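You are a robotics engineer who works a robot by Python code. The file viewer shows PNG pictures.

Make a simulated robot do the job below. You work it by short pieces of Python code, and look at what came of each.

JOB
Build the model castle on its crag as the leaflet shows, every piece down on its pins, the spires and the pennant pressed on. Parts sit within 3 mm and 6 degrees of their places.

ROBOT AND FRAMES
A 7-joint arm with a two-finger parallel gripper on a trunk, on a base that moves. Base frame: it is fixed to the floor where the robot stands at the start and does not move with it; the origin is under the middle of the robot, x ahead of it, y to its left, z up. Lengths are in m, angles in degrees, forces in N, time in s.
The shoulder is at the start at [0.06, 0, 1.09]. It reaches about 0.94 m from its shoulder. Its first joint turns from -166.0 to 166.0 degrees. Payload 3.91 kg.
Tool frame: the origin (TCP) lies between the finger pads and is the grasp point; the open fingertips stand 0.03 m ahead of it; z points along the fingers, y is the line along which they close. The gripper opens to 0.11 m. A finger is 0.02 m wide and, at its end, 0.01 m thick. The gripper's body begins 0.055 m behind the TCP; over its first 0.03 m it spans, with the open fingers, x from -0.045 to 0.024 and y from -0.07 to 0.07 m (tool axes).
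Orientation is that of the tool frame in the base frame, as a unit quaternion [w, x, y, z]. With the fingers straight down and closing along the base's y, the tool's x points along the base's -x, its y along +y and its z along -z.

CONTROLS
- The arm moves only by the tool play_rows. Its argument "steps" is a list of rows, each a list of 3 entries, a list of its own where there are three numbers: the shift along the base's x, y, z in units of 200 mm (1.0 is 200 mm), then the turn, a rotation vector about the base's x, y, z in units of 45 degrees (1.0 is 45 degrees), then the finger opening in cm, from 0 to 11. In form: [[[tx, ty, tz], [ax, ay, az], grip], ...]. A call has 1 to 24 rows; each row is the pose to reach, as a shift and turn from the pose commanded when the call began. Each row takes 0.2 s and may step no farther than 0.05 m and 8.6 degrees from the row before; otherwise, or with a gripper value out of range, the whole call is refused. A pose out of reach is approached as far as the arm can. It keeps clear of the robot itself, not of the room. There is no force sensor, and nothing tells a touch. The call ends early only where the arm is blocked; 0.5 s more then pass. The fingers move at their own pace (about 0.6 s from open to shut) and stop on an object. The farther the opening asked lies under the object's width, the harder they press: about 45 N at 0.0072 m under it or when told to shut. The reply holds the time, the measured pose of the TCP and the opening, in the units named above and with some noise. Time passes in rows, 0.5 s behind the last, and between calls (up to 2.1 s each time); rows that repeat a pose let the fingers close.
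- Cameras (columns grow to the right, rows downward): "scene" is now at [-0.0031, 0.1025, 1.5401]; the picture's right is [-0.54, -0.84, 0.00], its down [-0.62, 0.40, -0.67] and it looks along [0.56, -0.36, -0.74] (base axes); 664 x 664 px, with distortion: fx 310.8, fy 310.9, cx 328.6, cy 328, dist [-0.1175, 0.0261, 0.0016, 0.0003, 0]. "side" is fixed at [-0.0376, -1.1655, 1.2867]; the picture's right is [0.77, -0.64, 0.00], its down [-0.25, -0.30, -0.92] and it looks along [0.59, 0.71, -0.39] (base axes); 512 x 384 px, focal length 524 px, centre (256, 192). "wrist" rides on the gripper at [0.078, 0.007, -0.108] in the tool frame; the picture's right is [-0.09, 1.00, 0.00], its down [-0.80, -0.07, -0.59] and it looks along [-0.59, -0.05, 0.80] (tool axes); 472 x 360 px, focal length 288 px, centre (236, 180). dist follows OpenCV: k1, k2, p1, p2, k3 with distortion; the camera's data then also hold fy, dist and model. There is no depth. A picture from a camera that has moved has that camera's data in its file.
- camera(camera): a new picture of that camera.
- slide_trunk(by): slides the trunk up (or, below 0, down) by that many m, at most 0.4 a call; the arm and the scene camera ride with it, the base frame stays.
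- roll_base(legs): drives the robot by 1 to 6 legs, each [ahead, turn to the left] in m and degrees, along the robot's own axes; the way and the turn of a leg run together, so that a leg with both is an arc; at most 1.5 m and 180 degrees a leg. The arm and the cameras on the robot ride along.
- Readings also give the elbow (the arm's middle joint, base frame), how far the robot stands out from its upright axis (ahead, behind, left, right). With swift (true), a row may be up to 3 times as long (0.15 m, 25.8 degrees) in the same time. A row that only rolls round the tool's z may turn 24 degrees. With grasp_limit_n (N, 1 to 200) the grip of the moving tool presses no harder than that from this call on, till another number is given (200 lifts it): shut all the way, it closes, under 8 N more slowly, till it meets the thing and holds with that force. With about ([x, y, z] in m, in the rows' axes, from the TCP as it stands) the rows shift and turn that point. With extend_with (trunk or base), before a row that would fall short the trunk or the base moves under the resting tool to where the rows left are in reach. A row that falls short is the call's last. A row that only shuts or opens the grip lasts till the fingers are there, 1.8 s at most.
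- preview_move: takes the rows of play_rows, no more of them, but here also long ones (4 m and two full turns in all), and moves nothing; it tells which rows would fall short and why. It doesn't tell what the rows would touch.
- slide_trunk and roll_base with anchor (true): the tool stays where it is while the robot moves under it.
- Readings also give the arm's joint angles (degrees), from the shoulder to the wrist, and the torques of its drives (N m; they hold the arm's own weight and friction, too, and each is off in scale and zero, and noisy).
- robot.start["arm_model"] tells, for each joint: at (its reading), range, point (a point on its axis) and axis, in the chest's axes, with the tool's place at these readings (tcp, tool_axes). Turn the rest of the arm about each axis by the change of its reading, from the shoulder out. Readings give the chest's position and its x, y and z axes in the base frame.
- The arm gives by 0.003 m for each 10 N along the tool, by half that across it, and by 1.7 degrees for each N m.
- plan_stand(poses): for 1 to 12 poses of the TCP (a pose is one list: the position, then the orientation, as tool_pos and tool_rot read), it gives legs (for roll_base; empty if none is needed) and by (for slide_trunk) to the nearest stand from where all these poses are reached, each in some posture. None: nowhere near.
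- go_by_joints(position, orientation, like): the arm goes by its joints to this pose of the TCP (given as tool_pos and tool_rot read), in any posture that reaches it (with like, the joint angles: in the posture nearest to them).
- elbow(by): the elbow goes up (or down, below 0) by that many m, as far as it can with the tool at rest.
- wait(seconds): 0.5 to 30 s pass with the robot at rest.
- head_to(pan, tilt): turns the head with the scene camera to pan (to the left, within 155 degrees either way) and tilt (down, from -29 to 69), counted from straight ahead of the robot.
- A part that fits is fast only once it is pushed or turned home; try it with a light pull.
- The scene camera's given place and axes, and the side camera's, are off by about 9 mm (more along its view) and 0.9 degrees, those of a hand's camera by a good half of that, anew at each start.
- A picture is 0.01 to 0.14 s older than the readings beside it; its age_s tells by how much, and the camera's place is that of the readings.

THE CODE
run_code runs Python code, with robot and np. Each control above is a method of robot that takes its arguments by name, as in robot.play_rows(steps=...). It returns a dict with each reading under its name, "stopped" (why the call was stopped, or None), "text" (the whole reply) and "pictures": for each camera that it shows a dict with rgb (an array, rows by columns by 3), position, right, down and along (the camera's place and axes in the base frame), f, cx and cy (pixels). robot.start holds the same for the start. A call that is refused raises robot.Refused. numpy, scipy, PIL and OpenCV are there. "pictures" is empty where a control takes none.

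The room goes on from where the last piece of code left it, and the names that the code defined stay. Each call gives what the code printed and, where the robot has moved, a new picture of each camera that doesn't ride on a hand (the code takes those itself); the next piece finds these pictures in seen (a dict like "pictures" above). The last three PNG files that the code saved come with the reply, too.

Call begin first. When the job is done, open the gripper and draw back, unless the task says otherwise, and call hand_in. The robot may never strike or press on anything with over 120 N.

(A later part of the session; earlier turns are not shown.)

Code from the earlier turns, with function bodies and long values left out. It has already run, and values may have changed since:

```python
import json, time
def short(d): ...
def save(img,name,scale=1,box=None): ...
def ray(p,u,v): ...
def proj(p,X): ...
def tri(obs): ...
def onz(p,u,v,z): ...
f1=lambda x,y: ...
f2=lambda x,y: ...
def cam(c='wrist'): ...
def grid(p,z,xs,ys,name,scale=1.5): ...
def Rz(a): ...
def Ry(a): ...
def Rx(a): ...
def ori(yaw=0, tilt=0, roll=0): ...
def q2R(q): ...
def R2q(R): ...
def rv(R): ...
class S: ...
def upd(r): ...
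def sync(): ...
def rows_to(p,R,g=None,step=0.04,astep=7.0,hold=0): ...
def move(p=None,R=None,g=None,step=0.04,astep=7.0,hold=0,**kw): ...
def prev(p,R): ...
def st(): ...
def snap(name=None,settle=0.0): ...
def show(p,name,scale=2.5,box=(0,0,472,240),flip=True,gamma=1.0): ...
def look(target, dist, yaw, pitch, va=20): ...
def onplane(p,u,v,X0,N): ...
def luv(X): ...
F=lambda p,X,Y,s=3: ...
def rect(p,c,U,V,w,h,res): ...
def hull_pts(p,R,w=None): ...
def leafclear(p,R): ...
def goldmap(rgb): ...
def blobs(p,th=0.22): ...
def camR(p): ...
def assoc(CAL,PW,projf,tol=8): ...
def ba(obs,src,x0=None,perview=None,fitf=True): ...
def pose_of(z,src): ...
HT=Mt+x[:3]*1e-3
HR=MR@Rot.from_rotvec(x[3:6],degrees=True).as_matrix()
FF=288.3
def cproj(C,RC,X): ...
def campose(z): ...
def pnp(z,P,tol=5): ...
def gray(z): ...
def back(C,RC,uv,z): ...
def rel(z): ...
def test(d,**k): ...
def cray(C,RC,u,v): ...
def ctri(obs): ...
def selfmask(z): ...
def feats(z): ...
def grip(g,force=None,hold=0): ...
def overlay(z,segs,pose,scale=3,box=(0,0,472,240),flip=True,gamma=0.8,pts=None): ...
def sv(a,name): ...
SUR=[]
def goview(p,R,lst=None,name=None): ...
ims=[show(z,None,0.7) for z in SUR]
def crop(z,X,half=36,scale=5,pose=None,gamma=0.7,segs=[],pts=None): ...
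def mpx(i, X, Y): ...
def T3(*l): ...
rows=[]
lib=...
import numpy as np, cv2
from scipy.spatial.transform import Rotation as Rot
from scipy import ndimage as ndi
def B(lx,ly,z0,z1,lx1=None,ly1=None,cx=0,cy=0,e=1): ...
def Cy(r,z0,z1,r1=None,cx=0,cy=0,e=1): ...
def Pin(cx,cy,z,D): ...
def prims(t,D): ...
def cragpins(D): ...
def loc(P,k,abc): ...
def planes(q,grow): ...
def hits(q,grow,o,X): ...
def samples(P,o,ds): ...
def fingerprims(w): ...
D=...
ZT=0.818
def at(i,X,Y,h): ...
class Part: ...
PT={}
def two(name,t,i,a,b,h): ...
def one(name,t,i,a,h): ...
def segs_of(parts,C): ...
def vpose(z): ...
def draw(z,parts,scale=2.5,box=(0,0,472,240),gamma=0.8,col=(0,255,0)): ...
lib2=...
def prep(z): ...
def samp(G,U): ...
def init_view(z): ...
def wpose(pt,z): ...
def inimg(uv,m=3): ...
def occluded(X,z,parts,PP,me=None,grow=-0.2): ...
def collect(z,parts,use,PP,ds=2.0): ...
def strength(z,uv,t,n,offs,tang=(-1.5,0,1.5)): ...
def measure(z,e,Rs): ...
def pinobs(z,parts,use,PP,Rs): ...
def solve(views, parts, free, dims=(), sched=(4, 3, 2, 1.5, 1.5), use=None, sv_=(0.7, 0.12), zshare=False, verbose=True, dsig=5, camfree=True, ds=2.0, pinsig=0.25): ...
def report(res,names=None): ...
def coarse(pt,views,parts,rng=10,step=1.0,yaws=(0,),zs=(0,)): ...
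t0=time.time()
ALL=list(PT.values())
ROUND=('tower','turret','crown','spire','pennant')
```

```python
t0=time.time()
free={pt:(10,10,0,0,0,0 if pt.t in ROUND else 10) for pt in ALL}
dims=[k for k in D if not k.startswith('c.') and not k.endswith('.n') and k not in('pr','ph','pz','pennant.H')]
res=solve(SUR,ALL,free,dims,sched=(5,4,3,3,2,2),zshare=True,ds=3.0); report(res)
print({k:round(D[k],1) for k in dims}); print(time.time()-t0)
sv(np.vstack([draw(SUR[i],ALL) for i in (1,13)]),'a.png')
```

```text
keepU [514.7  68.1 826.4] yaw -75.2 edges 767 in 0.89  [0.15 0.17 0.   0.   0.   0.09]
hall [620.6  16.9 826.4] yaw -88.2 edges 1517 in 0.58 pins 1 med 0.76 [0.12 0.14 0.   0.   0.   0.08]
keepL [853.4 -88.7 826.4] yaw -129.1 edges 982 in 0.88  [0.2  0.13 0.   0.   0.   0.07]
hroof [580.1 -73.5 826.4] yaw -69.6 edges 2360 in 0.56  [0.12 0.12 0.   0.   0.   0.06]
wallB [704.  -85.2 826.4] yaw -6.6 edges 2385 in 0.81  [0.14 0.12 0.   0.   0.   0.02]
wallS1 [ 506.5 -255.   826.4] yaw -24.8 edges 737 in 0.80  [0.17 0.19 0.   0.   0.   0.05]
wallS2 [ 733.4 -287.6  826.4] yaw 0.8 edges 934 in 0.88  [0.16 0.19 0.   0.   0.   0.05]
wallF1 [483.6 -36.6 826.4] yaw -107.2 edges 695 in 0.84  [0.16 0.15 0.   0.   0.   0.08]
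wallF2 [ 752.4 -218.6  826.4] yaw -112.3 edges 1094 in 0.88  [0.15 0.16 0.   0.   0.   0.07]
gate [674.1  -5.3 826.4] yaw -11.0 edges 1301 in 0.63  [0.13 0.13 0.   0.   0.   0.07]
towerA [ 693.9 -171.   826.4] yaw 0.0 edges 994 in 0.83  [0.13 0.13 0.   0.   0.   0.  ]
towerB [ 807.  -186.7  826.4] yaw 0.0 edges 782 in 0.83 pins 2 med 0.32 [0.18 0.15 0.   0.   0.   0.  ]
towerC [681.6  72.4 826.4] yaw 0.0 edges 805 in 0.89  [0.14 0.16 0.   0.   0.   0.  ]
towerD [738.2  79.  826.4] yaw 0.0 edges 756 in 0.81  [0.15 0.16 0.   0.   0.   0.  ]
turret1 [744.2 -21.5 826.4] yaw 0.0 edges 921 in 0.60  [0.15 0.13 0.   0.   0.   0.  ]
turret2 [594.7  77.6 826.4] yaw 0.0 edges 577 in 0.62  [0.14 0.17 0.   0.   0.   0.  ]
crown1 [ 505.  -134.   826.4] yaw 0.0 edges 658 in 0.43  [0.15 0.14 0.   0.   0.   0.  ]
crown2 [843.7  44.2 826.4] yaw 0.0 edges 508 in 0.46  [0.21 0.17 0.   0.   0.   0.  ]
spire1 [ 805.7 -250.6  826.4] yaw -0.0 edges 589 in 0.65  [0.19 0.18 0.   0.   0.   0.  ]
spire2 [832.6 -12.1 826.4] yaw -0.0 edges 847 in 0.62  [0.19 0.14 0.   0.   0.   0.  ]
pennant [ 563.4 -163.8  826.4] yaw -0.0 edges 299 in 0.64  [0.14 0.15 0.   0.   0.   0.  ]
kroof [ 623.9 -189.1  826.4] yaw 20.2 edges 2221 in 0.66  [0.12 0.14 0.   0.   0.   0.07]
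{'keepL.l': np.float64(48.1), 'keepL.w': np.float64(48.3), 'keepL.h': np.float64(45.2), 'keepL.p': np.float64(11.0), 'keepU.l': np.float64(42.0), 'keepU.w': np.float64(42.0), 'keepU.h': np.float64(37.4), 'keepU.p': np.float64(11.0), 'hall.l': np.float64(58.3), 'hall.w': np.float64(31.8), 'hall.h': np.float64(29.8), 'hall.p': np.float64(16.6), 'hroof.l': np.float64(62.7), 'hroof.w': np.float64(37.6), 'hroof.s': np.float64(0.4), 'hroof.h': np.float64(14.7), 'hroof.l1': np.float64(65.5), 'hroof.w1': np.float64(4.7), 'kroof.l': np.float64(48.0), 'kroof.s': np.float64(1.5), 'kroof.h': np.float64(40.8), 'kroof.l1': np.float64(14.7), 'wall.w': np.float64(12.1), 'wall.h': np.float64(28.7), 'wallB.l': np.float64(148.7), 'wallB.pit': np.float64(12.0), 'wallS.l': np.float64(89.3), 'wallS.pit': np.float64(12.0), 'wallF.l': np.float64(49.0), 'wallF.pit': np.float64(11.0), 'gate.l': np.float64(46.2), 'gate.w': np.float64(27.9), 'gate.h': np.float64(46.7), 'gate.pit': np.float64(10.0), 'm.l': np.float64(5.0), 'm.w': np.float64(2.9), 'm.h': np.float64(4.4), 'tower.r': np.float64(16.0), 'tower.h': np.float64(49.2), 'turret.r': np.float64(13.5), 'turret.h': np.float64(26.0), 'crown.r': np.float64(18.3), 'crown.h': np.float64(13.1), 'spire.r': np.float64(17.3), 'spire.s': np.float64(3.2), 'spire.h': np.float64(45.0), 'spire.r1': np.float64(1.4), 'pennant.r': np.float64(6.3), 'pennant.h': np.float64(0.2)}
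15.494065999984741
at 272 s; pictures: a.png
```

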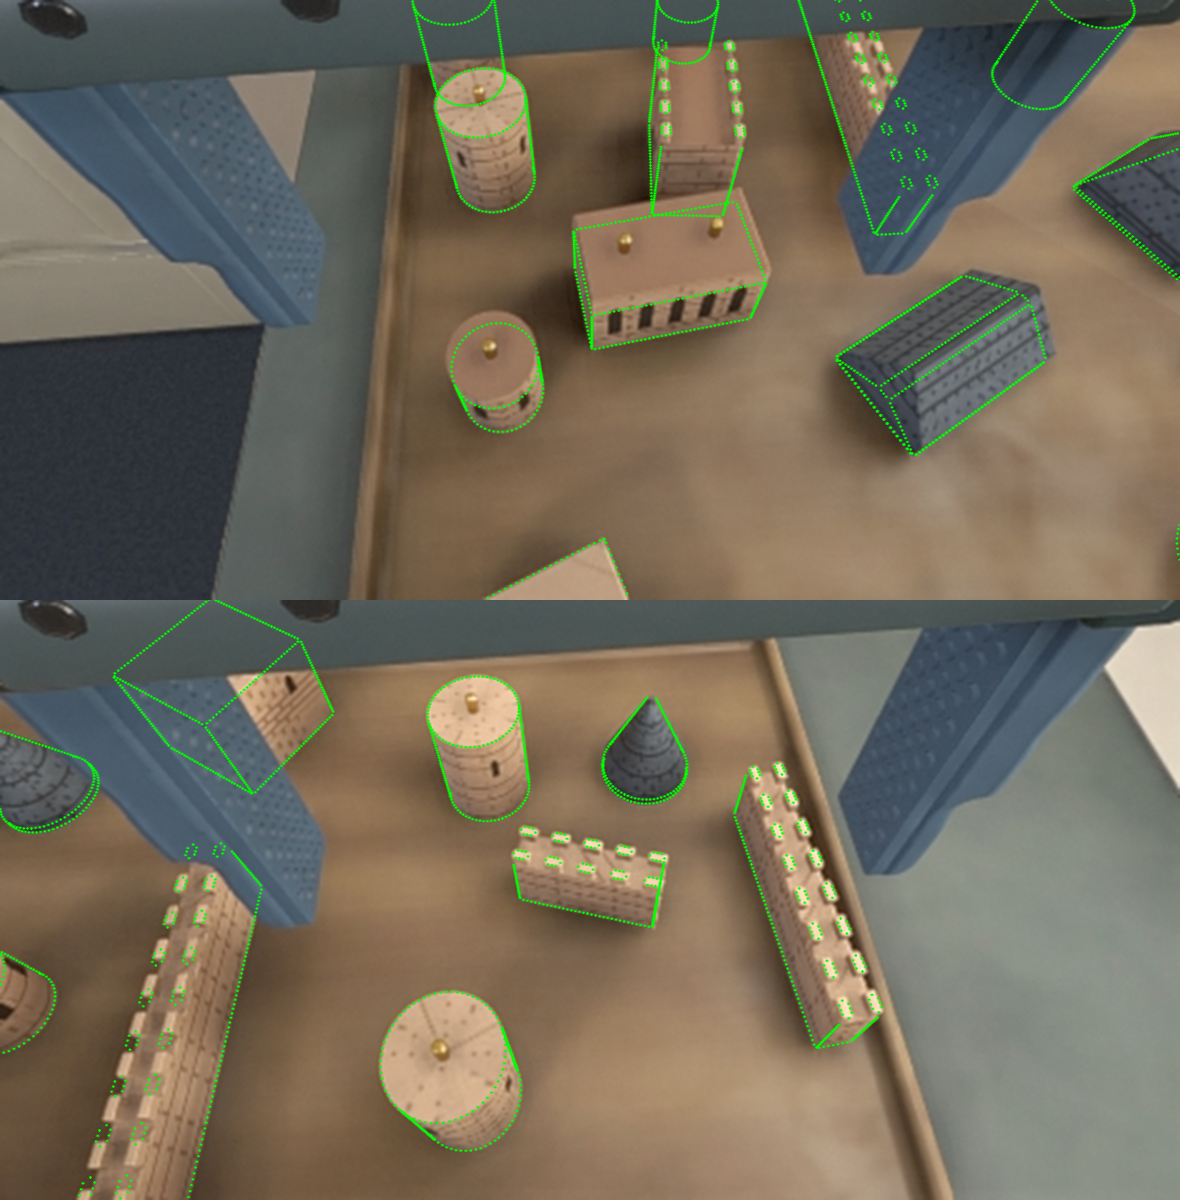

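```python
lib2=lib2.replace("def occluded(X,z,parts,PP,me=None,grow=-0.2):","def occluded(X,z,parts,PP,me=None,grow=-0.2,nopin=False):").replace("for q in P: oc|=hits(q,-0.2 if pt is me else grow,o,Xl)","for q in P:\n            if not(nopin and pt is me and q[0]==2): oc|=hits(q,-0.2 if pt is me else grow,o,Xl)").replace("z,parts,PP,pt).sum()>0: continue","z,parts,PP,pt,nopin=True).sum()>0: continue")
exec(lib2); open('lib2.py','w').write(lib2)
OB=[]
def oblique(name,yaw,pitch=55,dist=0.21,va=24):
    t=PT[name].p+[0,0,0.015]; p,R=look(t,dist,yaw,pitch,va); zm=hull_pts(p,R)[:,2].min()
    assert zm>0.905,zm
    z=goview(p,R,OB)
    if z is not None: init_view(z); z['of']=name
    return z
for nm,yaw in [('crown1',-4),('pennant',-20),('kroof',-20),('hroof',20),('spire1',0),('turret1',10),('gate',60),('hall',0),('turret2',0)]:
    oblique(nm,yaw)
move([0.5,-0.1,1.02],ori(-4))
ims=[crop(z,PT[z['of']].p+[0,0,0.018],50,4,vpose(z)) for z in OB]
sv(np.vstack([np.hstack(ims[k:k+3]) for k in (0,3,6)]),'a.png')
```

```text
Traceback (most recent call last):
  File "code32", line 12, in <module>
    oblique(nm,yaw)
    ~~~~~~~^^^^^^^^
  File "code32", line 7, in oblique
    assert zm>0.905,zm
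           ^^^^^^^^
AssertionError: 0.8785412251737634
at 272 s; pictures: none, as the robot has not moved
```

```python
def oblique(name,yaw,pitch=55,dist=0.21,va=30,zmin=0.905):
    t=PT[name].p+[0,0,0.015]
    while True:
        p,R=look(t,dist,yaw,pitch,va)
        if hull_pts(p,R)[:,2].min()>zmin: break
        dist+=0.005
    z=goview(p,R,OB)
    if z is not None: init_view(z); z['of']=name
    return z
for nm,yaw in [('crown1',-4),('pennant',-20),('kroof',-20),('hroof',20),('spire1',0),('turret1',10),('gate',60),('hall',0),('turret2',0)]:
    oblique(nm,yaw)
move([0.5,-0.1,1.02],ori(-4))
ims=[crop(z,PT[z['of']].p+[0,0,0.018],46,4,vpose(z)) for z in OB]
sv(np.vstack([np.hstack(ims[k:k+3]) for k in (0,3,6)]),'a.png')
```

```text
skip [ 0.392 -0.133  0.937] would fall short: row 3, 4 (row 3: joint 4 at its end (1 is at the shoulder); short by 0.03 m and 5.0 degrees; the last 
skip [ 0.455 -0.132  0.937] would fall short: row 5 (row 5: joint 4 at its end (1 is at the shoulder); short by 0.018 m and 6.0 degrees; the last po
skip [ 0.476 -0.119  0.937] would fall short: row 6 (row 6: joint 4 at its end (1 is at the shoulder); short by 0.006 m and 3.0 degrees; the last po
Traceback (most recent call last):
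  File "code33", line 15, in <module>
    sv(np.vstack([np.hstack(ims[k:k+3]) for k in (0,3,6)]),'a.png')
                  ~~~~~~~~~^^^^^^^^^^^^
ValueError: need at least one array to concatenate
at 287 s; pictures: scene, side
```

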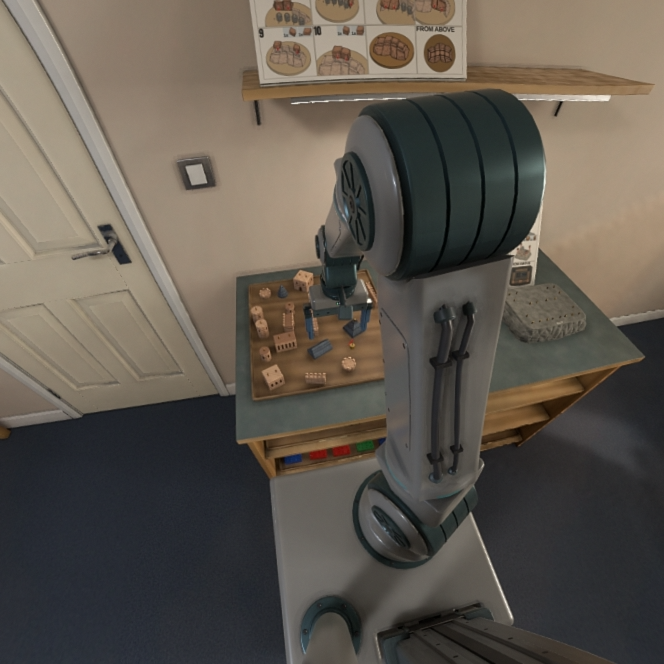

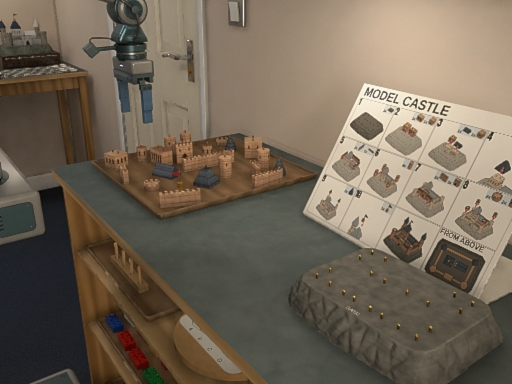

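```python
st()
for nm,yaw in [('crown1',-80),('pennant',-85),('kroof',-70)]:
    oblique(nm,yaw)
move([0.55,-0.1,1.02],ori(-4)); st()
D.update({'hall.h':35,'hall.w':33,'hall.l':59,'hall.p':16,'turret.h':35,'turret.r':13,'hroof.s':6,'hroof.h':23,'hroof.w':36,'hroof.l':62,'hroof.l1':62,'hroof.w1':4,'kroof.s':6,'kroof.l':46,'spire.s':6,'spire.r':16.5,'pennant.h':11,'pennant.r':6,'crown.h':10,'gate.h':45})
for pt in ALL: pt.p[2]=0.8255
for n in ['hall','turret1','turret2','hroof','pennant','gate','crown1','crown2']:
    pt=PT[n]; vs=sorted(SUR,key=lambda z:np.linalg.norm(cproj(*vpose(z),pt.p+[0,0,0.02])[0]-[236,100]))[:8]
    print(n,coarse(pt,vs,ALL,6,0.75,(0,) if pt.t in ROUND else (-3,0,3)),end='; ')
res=solve(SUR+OB,ALL,free,dims,sched=(3,3,2,2,1.5,1.5),zshare=True,ds=2.5); report(res)
print({k:round(float(D[k]),1) for k in dims})
ims=[]
for z in OB:
    u,v=cproj(*vpose(z),PT[z['of']].p+[0,0,0.018])[0].astype(int); ims.append(draw(z,[PT[z['of']]],5,(u-42,v-42,u+42,v+42),0.7))
while len(ims)<9: ims.append(ims[0]*0)
sv(np.vstack([np.hstack(ims[k:k+3]) for k in (0,3,6)]),'a.png')
```

```text
p [ 0.4982 -0.0988  1.024 ] err mm [-1.8  1.2  4. ] rot err [ 0.11 -0.12 -0.01] w 0.1101 j [-28.8  11.6 -26.1 125.9   7.5  43.8  -2.8] elbow [0.2311, -0.0736, 1.4534] base [0.0645, -0.1004, -4.6] chest z 1.0883
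p [ 0.5513 -0.099   1.0218] err mm [1.3 1.  1.8] rot err [ 0.1  -0.35 -0.01] w 0.1101 j [-14.2  17.2 -10.7 116.7   4.4  46.2   0.5] elbow [0.2706, -0.0871, 1.4418] base [0.0645, -0.1004, -4.6] chest z 1.0884
hall (np.float64(9.8), 0, array([-0.8,  0. ,  0. ])); turret1 (np.float64(10.8), 0, array([0., 0., 0.])); turret2 (np.float64(11.8), 0, array([0., 0., 0.])); hroof (np.float64(14.1), 0, array([0., 0., 0.])); pennant (np.float64(22.1), 0, array([0., 0., 0.])); gate (np.float64(13.8), 0, array([0., 0., 0.])); crown1 (np.float64(12.7), 0, array([ 0. , -0.8,  0. ])); crown2 (np.float64(12.0), 0, array([1.5, 0.8, 0. ])); keepU [514.6  68.3 825.6] yaw -75.2 edges 1239 in 0.92 pins 18 med 0.27 [0.13 0.14 0.   0.   0.   0.07]
hall [620.7  17.  825.6] yaw -88.6 edges 2445 in 0.84 pins 26 med 0.30 [0.11 0.12 0.   0.   0.   0.06]
keepL [853.5 -88.7 825.6] yaw -129.1 edges 1417 in 0.87 pins 10 med 0.17 [0.19 0.12 0.   0.   0.   0.07]
hroof [580.  -73.6 825.6] yaw -69.6 edges 3473 in 0.61  [0.11 0.11 0.   0.   0.   0.05]
wallB [704.  -85.2 825.6] yaw -6.6 edges 4492 in 0.74  [0.12 0.11 0.   0.   0.   0.02]
wallS1 [ 506.6 -255.2  825.6] yaw -24.7 edges 1496 in 0.79  [0.13 0.16 0.   0.   0.   0.05]
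wallS2 [ 733.1 -287.7  825.6] yaw 0.8 edges 1657 in 0.84  [0.15 0.17 0.   0.   0.   0.04]
wallF1 [483.4 -36.9 825.6] yaw -107.1 edges 1252 in 0.83  [0.13 0.12 0.   0.   0.   0.06]
wallF2 [ 752.1 -219.3  825.6] yaw -112.3 edges 1700 in 0.87  [0.14 0.14 0.   0.   0.   0.07]
gate [674.1  -5.2 825.6] yaw -10.9 edges 2168 in 0.81  [0.12 0.11 0.   0.   0.   0.05]
towerA [ 693.8 -171.1  825.6] yaw 0.0 edges 1620 in 0.88 pins 13 med 0.27 [0.12 0.12 0.   0.   0.   0.  ]
towerB [ 807.  -186.9  825.6] yaw 0.0 edges 1065 in 0.85 pins 9 med 0.27 [0.17 0.13 0.   0.   0.   0.  ]
towerC [681.6  72.5 825.6] yaw 0.0 edges 1275 in 0.87 pins 10 med 0.19 [0.13 0.14 0.   0.   0.   0.  ]
towerD [738.2  79.2 825.6] yaw 0.0 edges 1011 in 0.82 pins 7 med 0.17 [0.14 0.14 0.   0.   0.   0.  ]
turret1 [744.3 -21.4 825.6] yaw 0.0 edges 1363 in 0.83 pins 15 med 0.26 [0.14 0.11 0.   0.   0.   0.  ]
turret2 [594.7  77.8 825.6] yaw 0.0 edges 871 in 0.84 pins 10 med 0.26 [0.12 0.14 0.   0.   0.   0.  ]
crown1 [ 505.1 -134.2  825.6] yaw 0.0 edges 1078 in 0.45  [0.13 0.13 0.   0.   0.   0.  ]
crown2 [843.6  44.3 825.6] yaw 0.0 edges 778 in 0.47  [0.2  0.15 0.   0.   0.   0.  ]
spire1 [ 805.5 -250.7  825.6] yaw -0.0 edges 870 in 0.83  [0.17 0.16 0.   0.   0.   0.  ]
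spire2 [832.6 -12.  825.6] yaw 0.0 edges 1123 in 0.81  [0.18 0.13 0.   0.   0.   0.  ]
pennant [ 563.4 -164.1  825.6] yaw 0.0 edges 551 in 0.89  [0.11 0.13 0.   0.   0.   0.  ]
kroof [ 623.7 -189.1  825.6] yaw 20.2 edges 3411 in 0.71 pins 5 med 0.46 [0.11 0.13 0.   0.   0.   0.05]
{'keepL.l': 48.2, 'keepL.w': 48.3, 'keepL.h': 45.6, 'keepL.p': 11.9, 'keepU.l': 42.1, 'keepU.w': 42.0, 'keepU.h': 37.5, 'keepU.p': 11.0, 'hall.l': 58.1, 'hall.w': 31.9, 'hall.h': 39.7, 'hall.p': 14.9, 'hroof.l': 62.0, 'hroof.w': 36.8, 'hroof.s': 7.8, 'hroof.h': 27.7, 'hroof.l1': 57.5, 'hroof.w1': 2.7, 'kroof.l': 46.8, 'kroof.s': 7.7, 'kroof.h': 41.4, 'kroof.l1': 14.4, 'wall.w': 12.0, 'wall.h': 28.0, 'wallB.l': 148.8, 'wallB.pit': 12.0, 'wallS.l': 89.5, 'wallS.pit': 11.8, 'wallF.l': 50.0, 'wallF.pit': 11.0, 'gate.l': 46.2, 'gate.w': 28.0, 'gate.h': 46.9, 'gate.pit': 10.1, 'm.l': 6.0, 'm.w': 2.9, 'm.h': 5.6, 'tower.r': 16.0, 'tower.h': 49.7, 'turret.r': 13.5, 'turret.h': 35.5, 'crown.r': 18.4, 'crown.h': 13.5, 'spire.r': 16.9, 'spire.s': 7.2, 'spire.h': 44.9, 'spire.r1': 1.2, 'pennant.r': 6.3, 'pennant.h': 11.7}
at 295 s; pictures: scene, side, a.png
```

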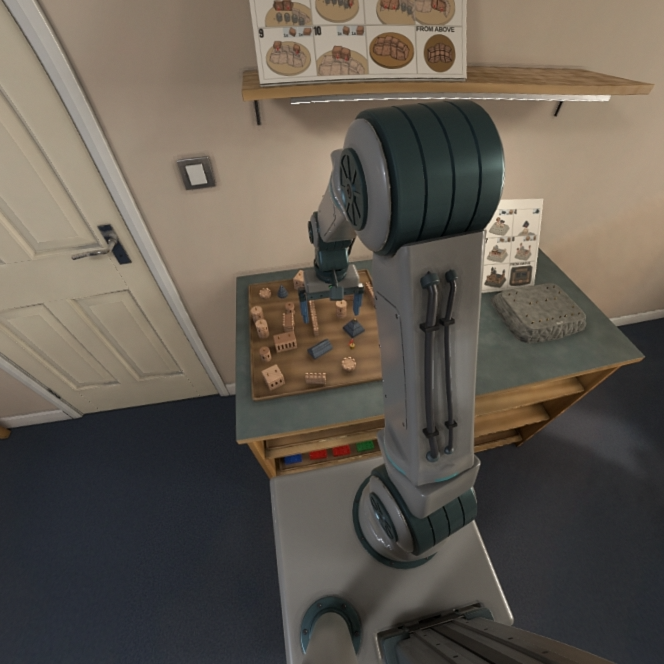

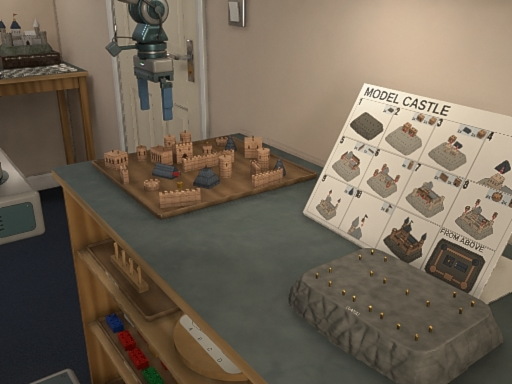

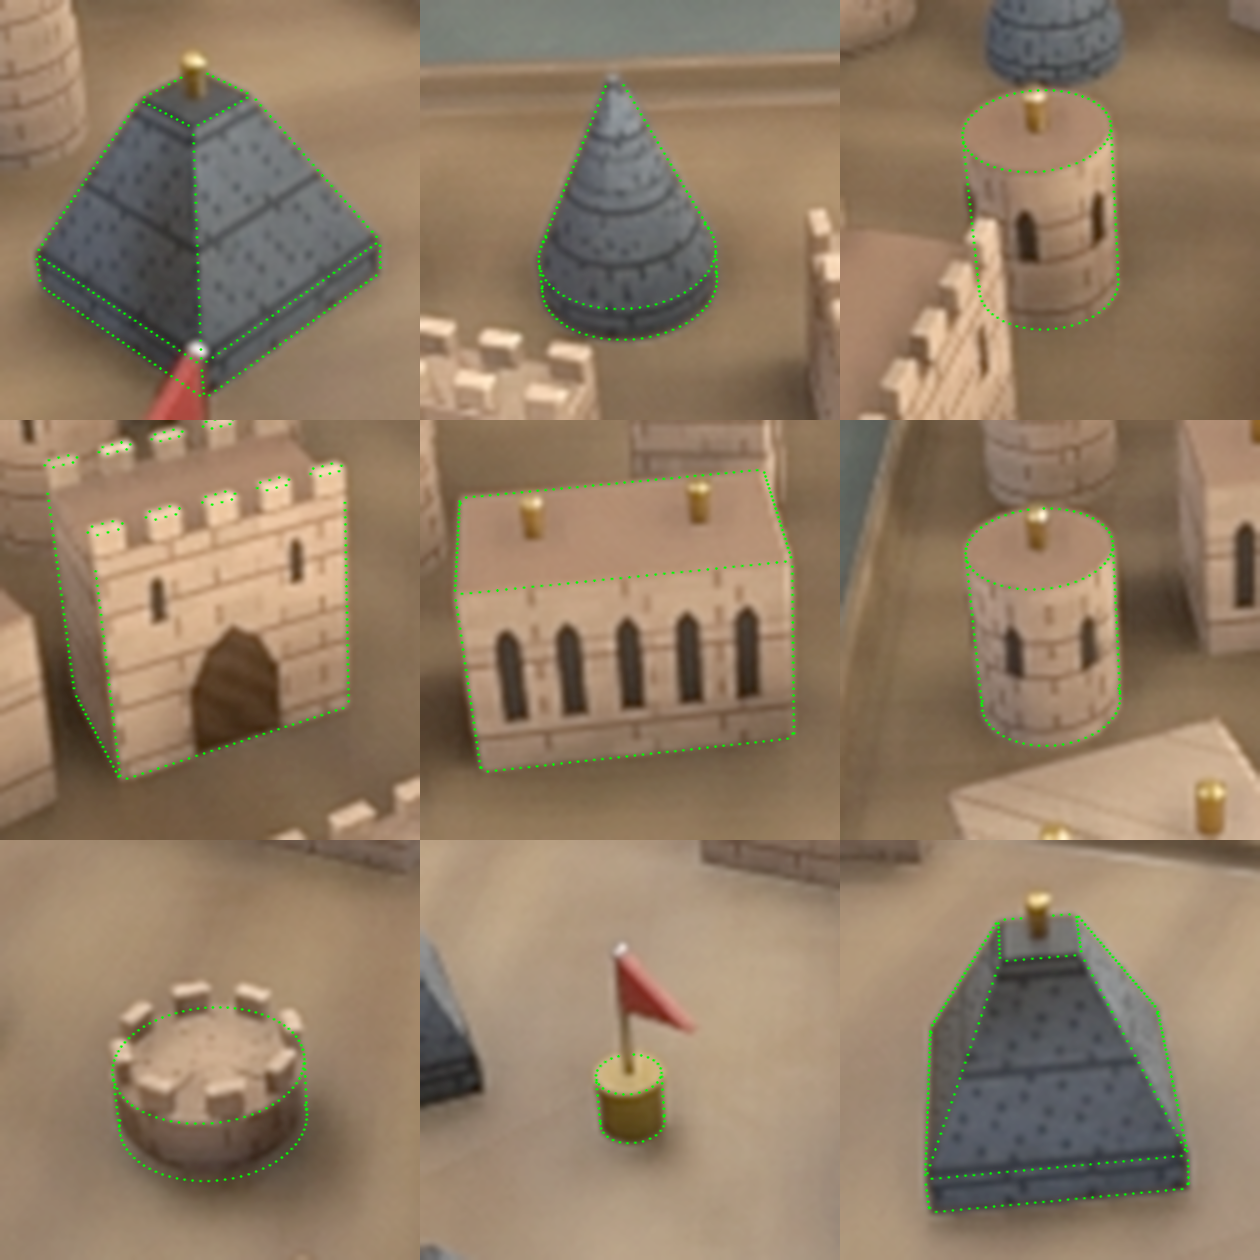

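```python
def facepic(pt,side,views,res=0.3):
    l,w,h=[D[pt.t+'.'+k] for k in 'lwh']; n=Rz(side*90-90)@[1,0,0]; t=Rz(side*90)@[1,0,0]; a,b=(l,w) if side%2==0 else (w,l)
    xs=np.arange(-30,30,res); zs=np.arange(55,-2,-res)
    X=pt.p+((n*b/2)[None,None]+xs[None,:,None]*t+zs[:,None,None]*np.array([0,0,1]))@pt.R.T*1e-3
    PP={q.t:np.array(prims(q.t,D),float) for q in ALL}; best=None
    for z in views:
        C,RC=vpose(z); c=pt.p+pt.R@(n*b/2+[0,0,h/2])*1e-3; d=C-c; sc=(pt.R@n)@d/np.linalg.norm(d)**2
        Xs=np.array([c+pt.R@(t*i*a*0.4+[0,0,j*h*0.4]+n*0.5)*1e-3 for i in(-1,0,1) for j in(-1,0,1)])
        if ((Xs-C)@RC)[:,2].min()<0.03: continue
        sc*=np.mean(inimg(cproj(C,RC,Xs))&~occluded(Xs,z,ALL,PP,pt))**2
        if best is None or sc>best[0]: best=(sc,z)
    uv=cproj(*vpose(best[1]),X.reshape(-1,3)).reshape(len(zs),len(xs),2).astype(np.float32)
    im=cv2.remap(best[1]['rgb'],uv[...,0],uv[...,1],cv2.INTER_CUBIC)
    cv2.putText(im,f'{pt.t} s{side} n={np.degrees(np.arctan2(*(pt.R@n)[1::-1])):.0f} {best[0]:.1f}',(2,12),0,0.4,(0,255,255),1); return im
sv(np.vstack([np.hstack([facepic(PT[n],s,SUR+OB) for s in range(4)]) for n in ('keepL','keepU','hall','gate')]),'a.png')
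```

```text
at 295 s; pictures: a.png
```

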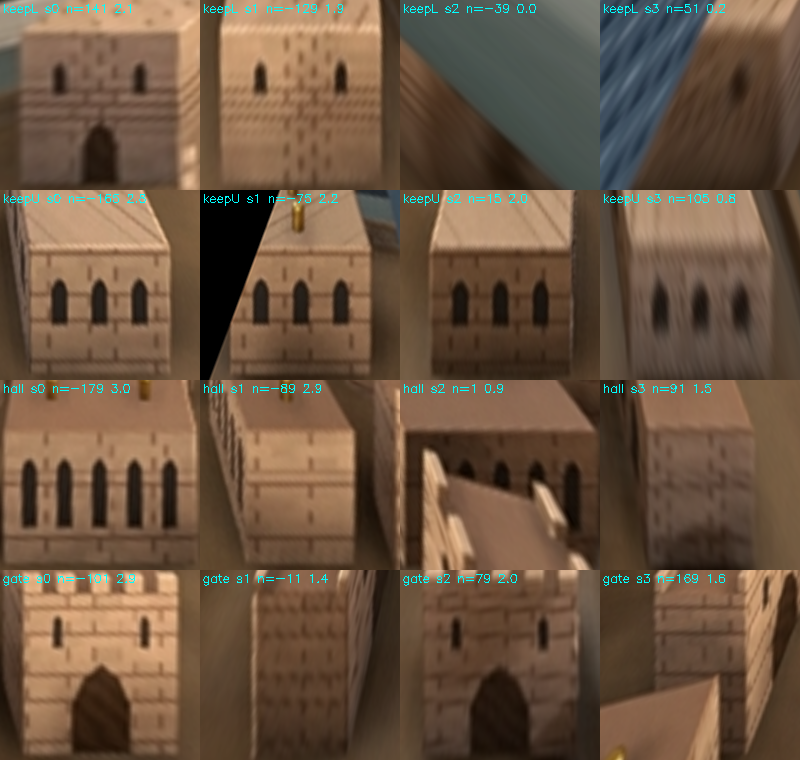

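```python
def ortho(z,xs,ys,h,pose=None):
    X=np.stack(np.broadcast_arrays(xs[:,None],ys[None,:],h),-1).reshape(-1,3); pose=pose or vpose(z); uv=cproj(*pose,X)
    ok=(inimg(uv,4)&(((X-pose[0])@pose[1])[:,2]>0.02)); sm=selfmask(z); ii=np.clip(uv.round().astype(int),0,[471,359]); ok&=~sm[ii[:,1],ii[:,0]]
    g=cv2.remap(gray(z).astype(np.float32),*[uv[:,k].reshape(len(xs),len(ys)).astype(np.float32) for k in(0,1)],cv2.INTER_LINEAR)
    return g,ok.reshape(g.shape)
xs=np.arange(0.42,0.85,0.001); ys=np.arange(-0.42,-0.335,0.001)
out=[]
for h in np.arange(0.808,0.832,0.002):
    L=[]
    for i in (10,11,12,13,14,30,31,38):
        g,ok=ortho(SUR[i],xs,ys,h); ok=ndi.binary_erosion(ok,iterations=9); L.append((np.log(ndi.gaussian_filter(g,1.5)+1)-np.log(ndi.gaussian_filter(g,5)+1),ok))
    cs=[]
    for a in range(len(L)):
        for b in range(a):
            m=L[a][1]&L[b][1]
            if m.sum()>1500: cs.append(np.corrcoef(np.clip(L[a][0][m],-.02,.02),np.clip(L[b][0][m],-.02,.02))[0,1])
    out.append((round(h,3),round(np.mean(cs),3)))
print([(float(a),float(b)) for a,b in out],len(cs))
# crown with corbel and merlons: add a rotation entry to the primitives
lib=lib.replace("(ly if ly1 is None else ly1)/2,z1,e)","(ly if ly1 is None else ly1)/2,z1,e,rot)").replace("cx=0,cy=0,e=1): return (0,","cx=0,cy=0,e=1,rot=0): return (0,").replace("r1,r1,z1,e)","r1,r1,z1,e,0)").replace("z+D['ph'],1)","z+D['ph'],1,0)")
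lib=lib.replace("return [Cy(g('r'),0,g('h'),e=1)]","return [Cy(g('r0'),0,g('s'),g('r'),e=2),Cy(g('r'),g('s'),g('h'),e=2)]+[B(g('mw'),g('ml'),g('h'),g('H'),cx=g('mr'),e=4,rot=i*np.pi/4) for i in range(8)]")
lib=lib.replace("""    return np.stack([Q[:,1]+abc[:,0]*(Q[:,3]+(Q[:,6]-Q[:,3])*c),Q[:,2]+abc[:,1]*(Q[:,4]+(Q[:,7]-Q[:,4])*c),Q[:,5]+(Q[:,8]-Q[:,5])*c],1)""",
"""    x=Q[:,1]+abc[:,0]*(Q[:,3]+(Q[:,6]-Q[:,3])*c); y=Q[:,2]+abc[:,1]*(Q[:,4]+(Q[:,7]-Q[:,4])*c); cs,sn=np.cos(Q[:,10]),np.sin(Q[:,10])
    return np.stack([cs*x-sn*y,sn*x+cs*y,Q[:,5]+(Q[:,8]-Q[:,5])*c],1)""").replace("a1,b1,z1,e=q","a1,b1,z1,e,rot=q").replace("N=N/nn[:,None]; d=d/nn","N=N/nn[:,None]; d=d/nn\n    if rot: N=N@np.array([[np.cos(rot),np.sin(rot),0],[-np.sin(rot),np.cos(rot),0],[0,0,1]])")
exec(lib); open('lib.py','w').write(lib)
D.update({'crown.r0':16,'crown.s':5,'crown.r':18.4,'crown.h':13,'crown.H':18,'crown.mw':3,'crown.ml':7,'crown.mr':16.8})
for n in('crown1','crown2'):
    pt=PT[n]; vs=sorted(SUR+OB,key=lambda z:np.linalg.norm(cproj(*vpose(z),pt.p+[0,0,0.02])[0]-[236,100]))[:8]
    print(n,coarse(pt,vs,ALL,1.5,0.75,np.arange(0,45,3)))
cr=[PT['crown1'],PT['crown2']]; cd=[k for k in D if k.startswith('crown')]
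res=solve(SUR+OB,ALL,{p:(3,3,0,0,0,5) for p in cr},cd,sched=(3,2,2,1.5,1.5),use=cr,camfree=False,ds=1.5) if False else None
for z in SUR+OB: z['p0r'],z['R0r']=z['p0'],z['R0']; z['p0'],z['R0']=z['p'].copy(),z['R'].copy()
res=solve(SUR+OB,ALL,{p:(3,3,0,0,0,5) for p in cr},cd,sched=(3,2,2,1.5,1.5),use=cr,camfree=False,ds=1.5); report(res); print({k:round(float(D[k]),1) for k in cd})
ims=[]
for z,n in [(OB[6],'crown1'),(SUR[32],'crown1'),(SUR[5],'crown2'),(OB[0],'hroof'),(SUR[1],'hroof'),(SUR[28],'hroof')]:
    u,v=cproj(*vpose(z),PT[n].p+[0,0,0.01])[0].astype(int); u=np.clip(u,45,425); v=max(v,45); ims.append(draw(z,[PT[n]],4,(u-45,v-45,u+45,v+45),0.7))
sv(np.vstack([np.hstack(ims[:3]),np.hstack(ims[3:])]),'a.png')
```

```text
[(0.808, 0.175), (0.81, 0.257), (0.812, 0.308), (0.814, 0.357), (0.816, 0.428), (0.818, 0.467), (0.82, 0.489), (0.822, 0.491), (0.824, 0.47), (0.826, 0.431), (0.828, 0.37), (0.83, 0.346)] 10
crown1 (np.float64(16.9), np.int64(18), array([0., 0., 0.]))
crown2 (np.float64(16.0), np.int64(9), array([0., 0., 0.]))
crown1 [ 505.1 -134.4  825.6] yaw 18.8 edges 1983 in 0.86  [0.02 0.02 0.   0.   0.   0.12]
crown2 [843.3  44.2 825.6] yaw 9.7 edges 1435 in 0.79  [0.03 0.02 0.   0.   0.   0.16]
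{'crown.r': 18.2, 'crown.h': 13.0, 'crown.r0': 15.9, 'crown.s': 3.7, 'crown.H': 19.5, 'crown.mw': 3.0, 'crown.ml': 6.9, 'crown.mr': 16.5}
at 295 s; pictures: a.png
```

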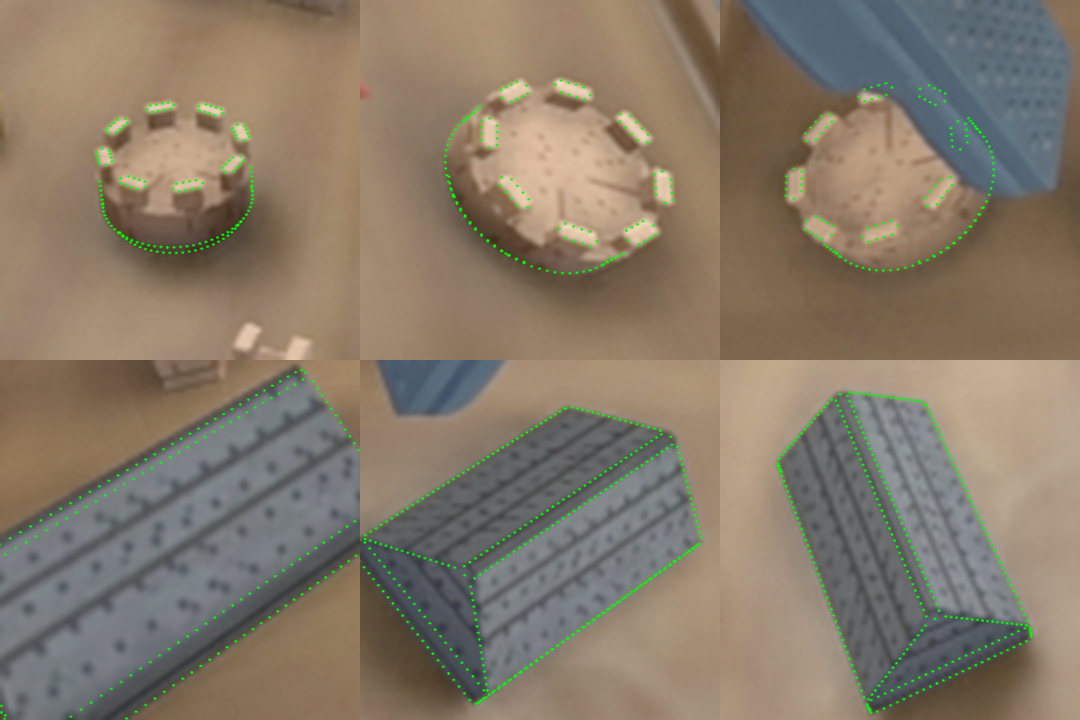

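```python
lib3=r'''
ZTAB=0.8212; ZTRAY=0.8253
_sp={}
def surf(t):
    if t not in _sp:
        P=np.array(prims(t,D),float); out=[]
        for k,q in enumerate(P):
            nz=max(2,int((q[8]-q[5])/2)+1)
            if q[0]==0:
                a=np.linspace(-1,1,max(2,int(q[3])+1)); b=np.linspace(-1,1,max(2,int(q[4])+1)); ring=[(x,s) for x in a for s in(-1,1)]+[(s,y) for y in b for s in(-1,1)]
                top=[(x,y,1) for x in a[::2] for y in b[::2]]
            else:
                n=max(8,int(q[3]*3)); ring=[(np.cos(i*2*np.pi/n),np.sin(i*2*np.pi/n)) for i in range(n)]; top=[(x*f,y*f,1) for x,y in ring[::2] for f in(0.3,0.65)]
            A=np.array([(x,y,c) for x,y in ring for c in np.linspace(0,1,nz)]+top); out.append(loc(P,np.full(len(A),k),A))
        _sp[t]=np.vstack(out)*1e-3
    return _sp[t]
def gboxes(w):
    h=w*1e3/2; L=[('body',[-45,-70,-85],[24,70,-55]),('upper',[-45,-70,-135],[42,70,-85]),('wrist',[-50,-50,-260],[50,50,-135]),('cam',[55,-15,-145],[115,30,-88])]
    for nm,x,t,z0,z1 in [('tip',10,10,5,30),('finger',10.5,15.5,-45,5),('carr',14,17,-55,-45)]:
        L+=[(nm,[-x,h,z0],[x,h+t,z1]),(nm,[-x,-h-t,z0],[x,-h,z1])]
    return L
def clearance(p,R,w,skip=(),lifts=(0,)):
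    best=(999,'','')
    for n,pt in PT.items():
        if pt.held or pt in skip or pt.t=='crag' or np.linalg.norm((pt.p-p)[:2])>0.26: continue
        Xw=pt.p+surf(pt.t)@pt.R.T
        for dz in lifts:
            X=(Xw-p-[0,0,dz])@R*1e3
            for nm,lo,hi in gboxes(w):
                d=np.linalg.norm(np.maximum(np.maximum(lo-X,X-hi),0),axis=1).min()
                if d<best[0]: best=(round(float(d),1),n,nm)
    return best
TIPC=np.array([[x,0,0.03] for x in(-0.01,0.01)])
def gpose(pp,yaw,tilt,tip,off=0):
    R=ori(yaw,tilt); p=pp+Rz(yaw)@[off*1e-3,0,0]-R@[0,0,0.022]; p[2]=pp[2]+tip*1e-3-(TIPC@R.T)[:,2].min(); return p,R
def gwidth(pt,yaw):
    y=(surf(pt.t)@pt.R.T)@(Rz(yaw)@[0,1,0]); return float(y.max()-y.min())
def look_(name=None):
    return init_view(snap(name))
def resync():
    z=look_(); S.cp,S.cR=z['p0'].copy(),z['R0'].copy(); return z
def trunk(by):
    if abs(by)<2e-4: return
    r=upd(robot.slide_trunk(by=float(by))); S.cp=S.cp+[0,0,by]; return r
def trunk_pos(): return -0.535-S.r['trunk travel left (down, up)'][0]   # + = lower than at the start
def trunk_home():
    d=trunk_pos()
    if d>0.003: trunk(d)
def wrap(a): return (a+180)%360-180
def toolyaw(R): return np.degrees(np.arctan2(-R[0,1],R[1,1]))
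def tooltilt(R):
    d=Rz(-toolyaw(R))@R[:,2]; return np.degrees(np.arctan2(d[0],-d[2]))
def goto(p,R,step=0.03,astep=7):
    # straight line; the turn about z goes the way that keeps the yaw within +-180 of the robot's heading
    resync(); y0,y1=toolyaw(S.cR),toolyaw(R); a=wrap(y0+5)-5; b=wrap(y1+5)-5
    if abs(b-a)>120:
        Rm=ori((a+b)/2,(tooltilt(S.cR)+tooltilt(R))/2); pm=(S.cp+np.array(p))/2
        t=prev(pm,Rm); assert 'every row' in t,t; move(pm,Rm,step=step,astep=astep)
    t=prev(p,R); assert 'every row' in t,t
    move(p,R,step=step,astep=astep,hold=1)
def world(): return [q for q in PT.values()]
def near(z,r=0.25): return [q for q in PT.values() if q.held or np.linalg.norm((q.p-z['p'])[:2])<r]
def locate(z,free={},use=None,sig=(1.2,0.15),sched=(5,3,2,1.5,1.5),ds=2.0):
    parts=near(z,0.33); z['sig']=sig
    if use is None: use=[q for q in near(z,0.2) if (not q.held) or q in free]
    return solve([z],parts,free,use=use,sched=sched,ds=ds)
def nudge(d,R=None):
    move(S.cp+d,None if R is None else R@S.cR,hold=1)
def approach(name,yaw,tilt=0,tip=15,off=0,marg=14,hover=None,tol=0.5,minclear=2.5):
    pt=PT[name]; w=min(gwidth(pt,yaw)+marg*1e-3,0.11); p,R=gpose(pt.p,yaw,tilt,tip,off)
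    top=max((q.p[2]+surf(q.t)[:,2].max()) for q in PT.values() if q.t!='crag' and not q.held and np.linalg.norm((q.p-pt.p)[:2])<0.09)
    hover=hover or max(top+0.012-(pt.p[2]+tip*1e-3),0.03)
    c=clearance(p,R,w,skip=[pt],lifts=np.arange(0,hover,0.01)); print(name,'clear',c,'open',round(w*1e3,1),'hover',round(hover*1e3)); assert c[0]>=minclear,c
    S.g=round(w*100,2); zt=max(S.cp[2],p[2]+hover+0.02)
    if S.cp[2]<zt-0.002: goto([S.cp[0],S.cp[1],zt],S.cR)
    goto([p[0],p[1],zt],R); move(p+[0,0,hover],R,hold=2)
    for it in range(6):
        z=look_(); res=locate(z,{pt:(1.5,1.5,0,0,0,0 if pt.t in SYM else 1.5)}); p,R=gpose(pt.p,yaw,tilt,tip,off)
        e=(p+[0,0,hover]-z['p'])*1e3; er=rv(R@z['R'].T)
        if np.abs(e[:2]).max()<tol and np.abs(er).max()<0.35: break
        if it<5: nudge(np.r_[e[:2],0]*1e-3,R@z['R'].T if np.abs(er).max()>0.2 else None)
    print(' aligned',it,np.round(e,2),np.round(er,2)); report(res,[name])
    dz=p[2]-z['p'][2]; trunk(dz+0.004)
    z=look_(); locate(z); dz=p[2]-z['p'][2]; dz=float(np.clip(dz,-0.006,-0.002)); trunk(dz)
    z=look_(); locate(z); print(' down',np.round((p-z['p'])*1e3,2),np.round(rv(R@z['R'].T),2)); S.pre=z; S.hover=hover; S.gyaw=yaw
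    return z
SYM=('tower','turret','spire','pennant')
def close(name,force=20,lift=None):
    pt=PT[name]; z=S.pre; w0=gwidth(pt,S.gyaw); grip(0,force,hold=2); print(' width',S.w,'model',round(w0,4))
    assert abs(S.w-w0)<0.004,'width'
    pt.p,pt.R=(pt.p-z['p'])@z['R'],z['R'].T@pt.R; pt.held=True; S.y0=pt.p[1]; pt.p[1]=0; pt.grasp0=(pt.p.copy(),pt.R.copy())
    trunk(0.005); trunk((lift or S.hover)-0.005)
    z=look_(); z['w']=S.w; res=locate(z,{pt:(1,0.5,0.5,0.3,0.5,0.5)},sched=(3,2,1.5,1.5)); inhand(pt,res); return z
def inhand(pt,res):
    e=res['stat'].get((pt,'e'),np.array([9])); print(' in hand',np.round(pt.p*1e3,2),'moved',np.round((pt.p-pt.grasp0[0])*1e3,2),np.round(rv(pt.R@pt.grasp0[1].T),2),'w',S.w,'edges',len(e),round(np.mean(e<0.6),2))
def drawz(z,scale=3,box=(86,0,386,230),r=0.12,parts=None):
    C,RC=vpose(z); a=show(z,None,scale,box,False,0.8).copy(); al=near(z,0.33); PP={q.t:np.array(prims(q.t,D),float) for q in al}
    for e in collect(z,al,parts or near(z,r),PP,2.5):
        for u,v in (e['uv']-box[:2]+0.5)*scale-0.5: cv2.circle(a,(int(u*16),int(v*16)),10,(255,255,0) if e['pt'].held else (0,255,0),-1,cv2.LINE_AA,4)
    for q in al:
        p,R=wpose(q,z); P=PP[q.t]; k=np.where(P[:,0]==2)[0]
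        if len(k)==0: continue
        X=p+loc(P,k,np.tile([0,0,D['pz']],(len(k),1)))@R.T*1e-3; X=X[~occluded(X,z,al,PP,q,nopin=True)&(((X-C)@RC)[:,2]>0.02)]
        if len(X):
            for u,v in (cproj(C,RC,X)-box[:2]+0.5)*scale-0.5: cv2.circle(a,(int(u*16),int(v*16)),20,(255,0,255),-1,cv2.LINE_AA,4)
    return np.ascontiguousarray(a[::-1,::-1])
'''
open('lib3.py','w').write(lib3); exec(lib3)
for pt in ALL: pt.p[2]=ZTRAY
for k in ['keepL.h','keepU.h','hall.h','tower.h','turret.h','gate.h','kroof.h','hroof.h','spire.h','wall.h','pennant.h','crown.h','crown.H']: D[k]+=0.3
z=approach('towerA',-4,0,25); sv(drawz(z),'a.png'); print(S.r['trunk travel left (down, up)'])
```

```text
towerA clear (32.8, 'kroof', 'tip') open 46.0 hover 45
 aligned 5 [0.57 0.13 0.24] [ 0.04  0.18 -0.11]
towerA [ 693.7 -171.   825.3] yaw 0.0 edges 124 in 0.90 pins 1 med 0.14 [0.1  0.07 0.   0.   0.   0.  ]
 down [ 0.14 -0.15  0.44] [ 0.05  0.16 -0.11]
[-0.489, 0.121]
at 302 s; pictures: scene, side, a.png
```

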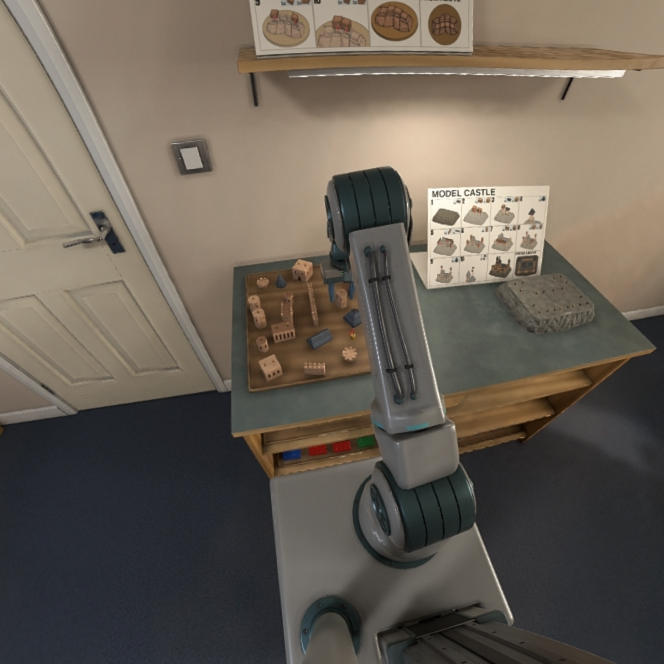

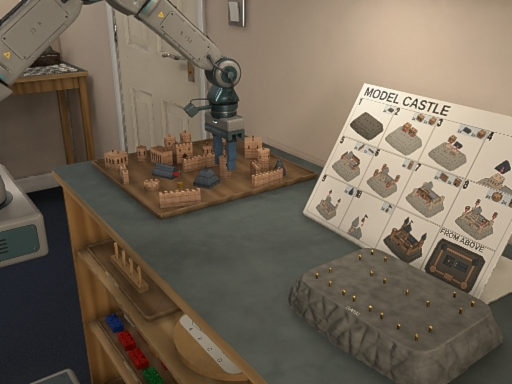

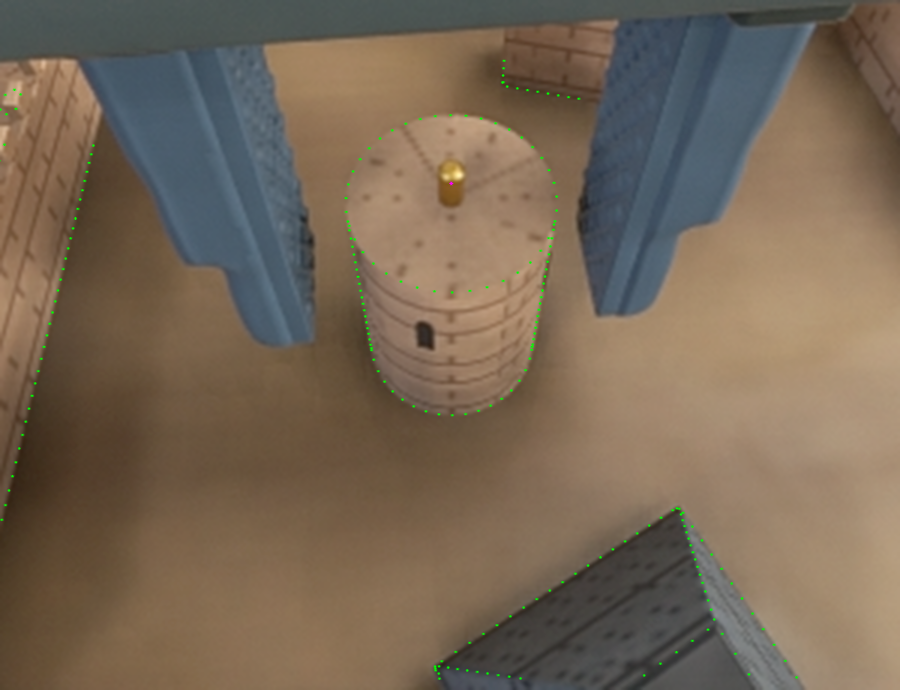

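```python
z=close('towerA',20,0.06); sv(drawz(z),'a.png'); print(S.r['trunk travel left (down, up)'])
print(seen['scene']['position'],S.r['chest position'])
for p,R in [([0.40,0.12,1.42],ori(90,90)),([0.38,0.10,1.40],ori(110,90)),([0.36,0.14,1.38],ori(120,100)),([0.30,-0.62,1.1],ori(-125,70))]:
    print(p,prev(p,R)[:300])
```

```text
width 0.031 model 0.032
 in hand [-0.01 -0.02 54.34] moved [-0.02 -0.02 -0.22] [ 0.16 -0.22 -0.  ] w 0.031 edges 68 0.9
[-0.549, 0.061]
[0.081  0.0353 1.491 ] [0.0637, -0.0999, 1.1034]
[0.4, 0.12, 1.42] every row is in reach
[0.38, 0.1, 1.4] every row is in reach
[0.36, 0.14, 1.38] every row is in reach
[0.3, -0.62, 1.1] every row is in reach
at 306 s; pictures: scene, side, a.png
```

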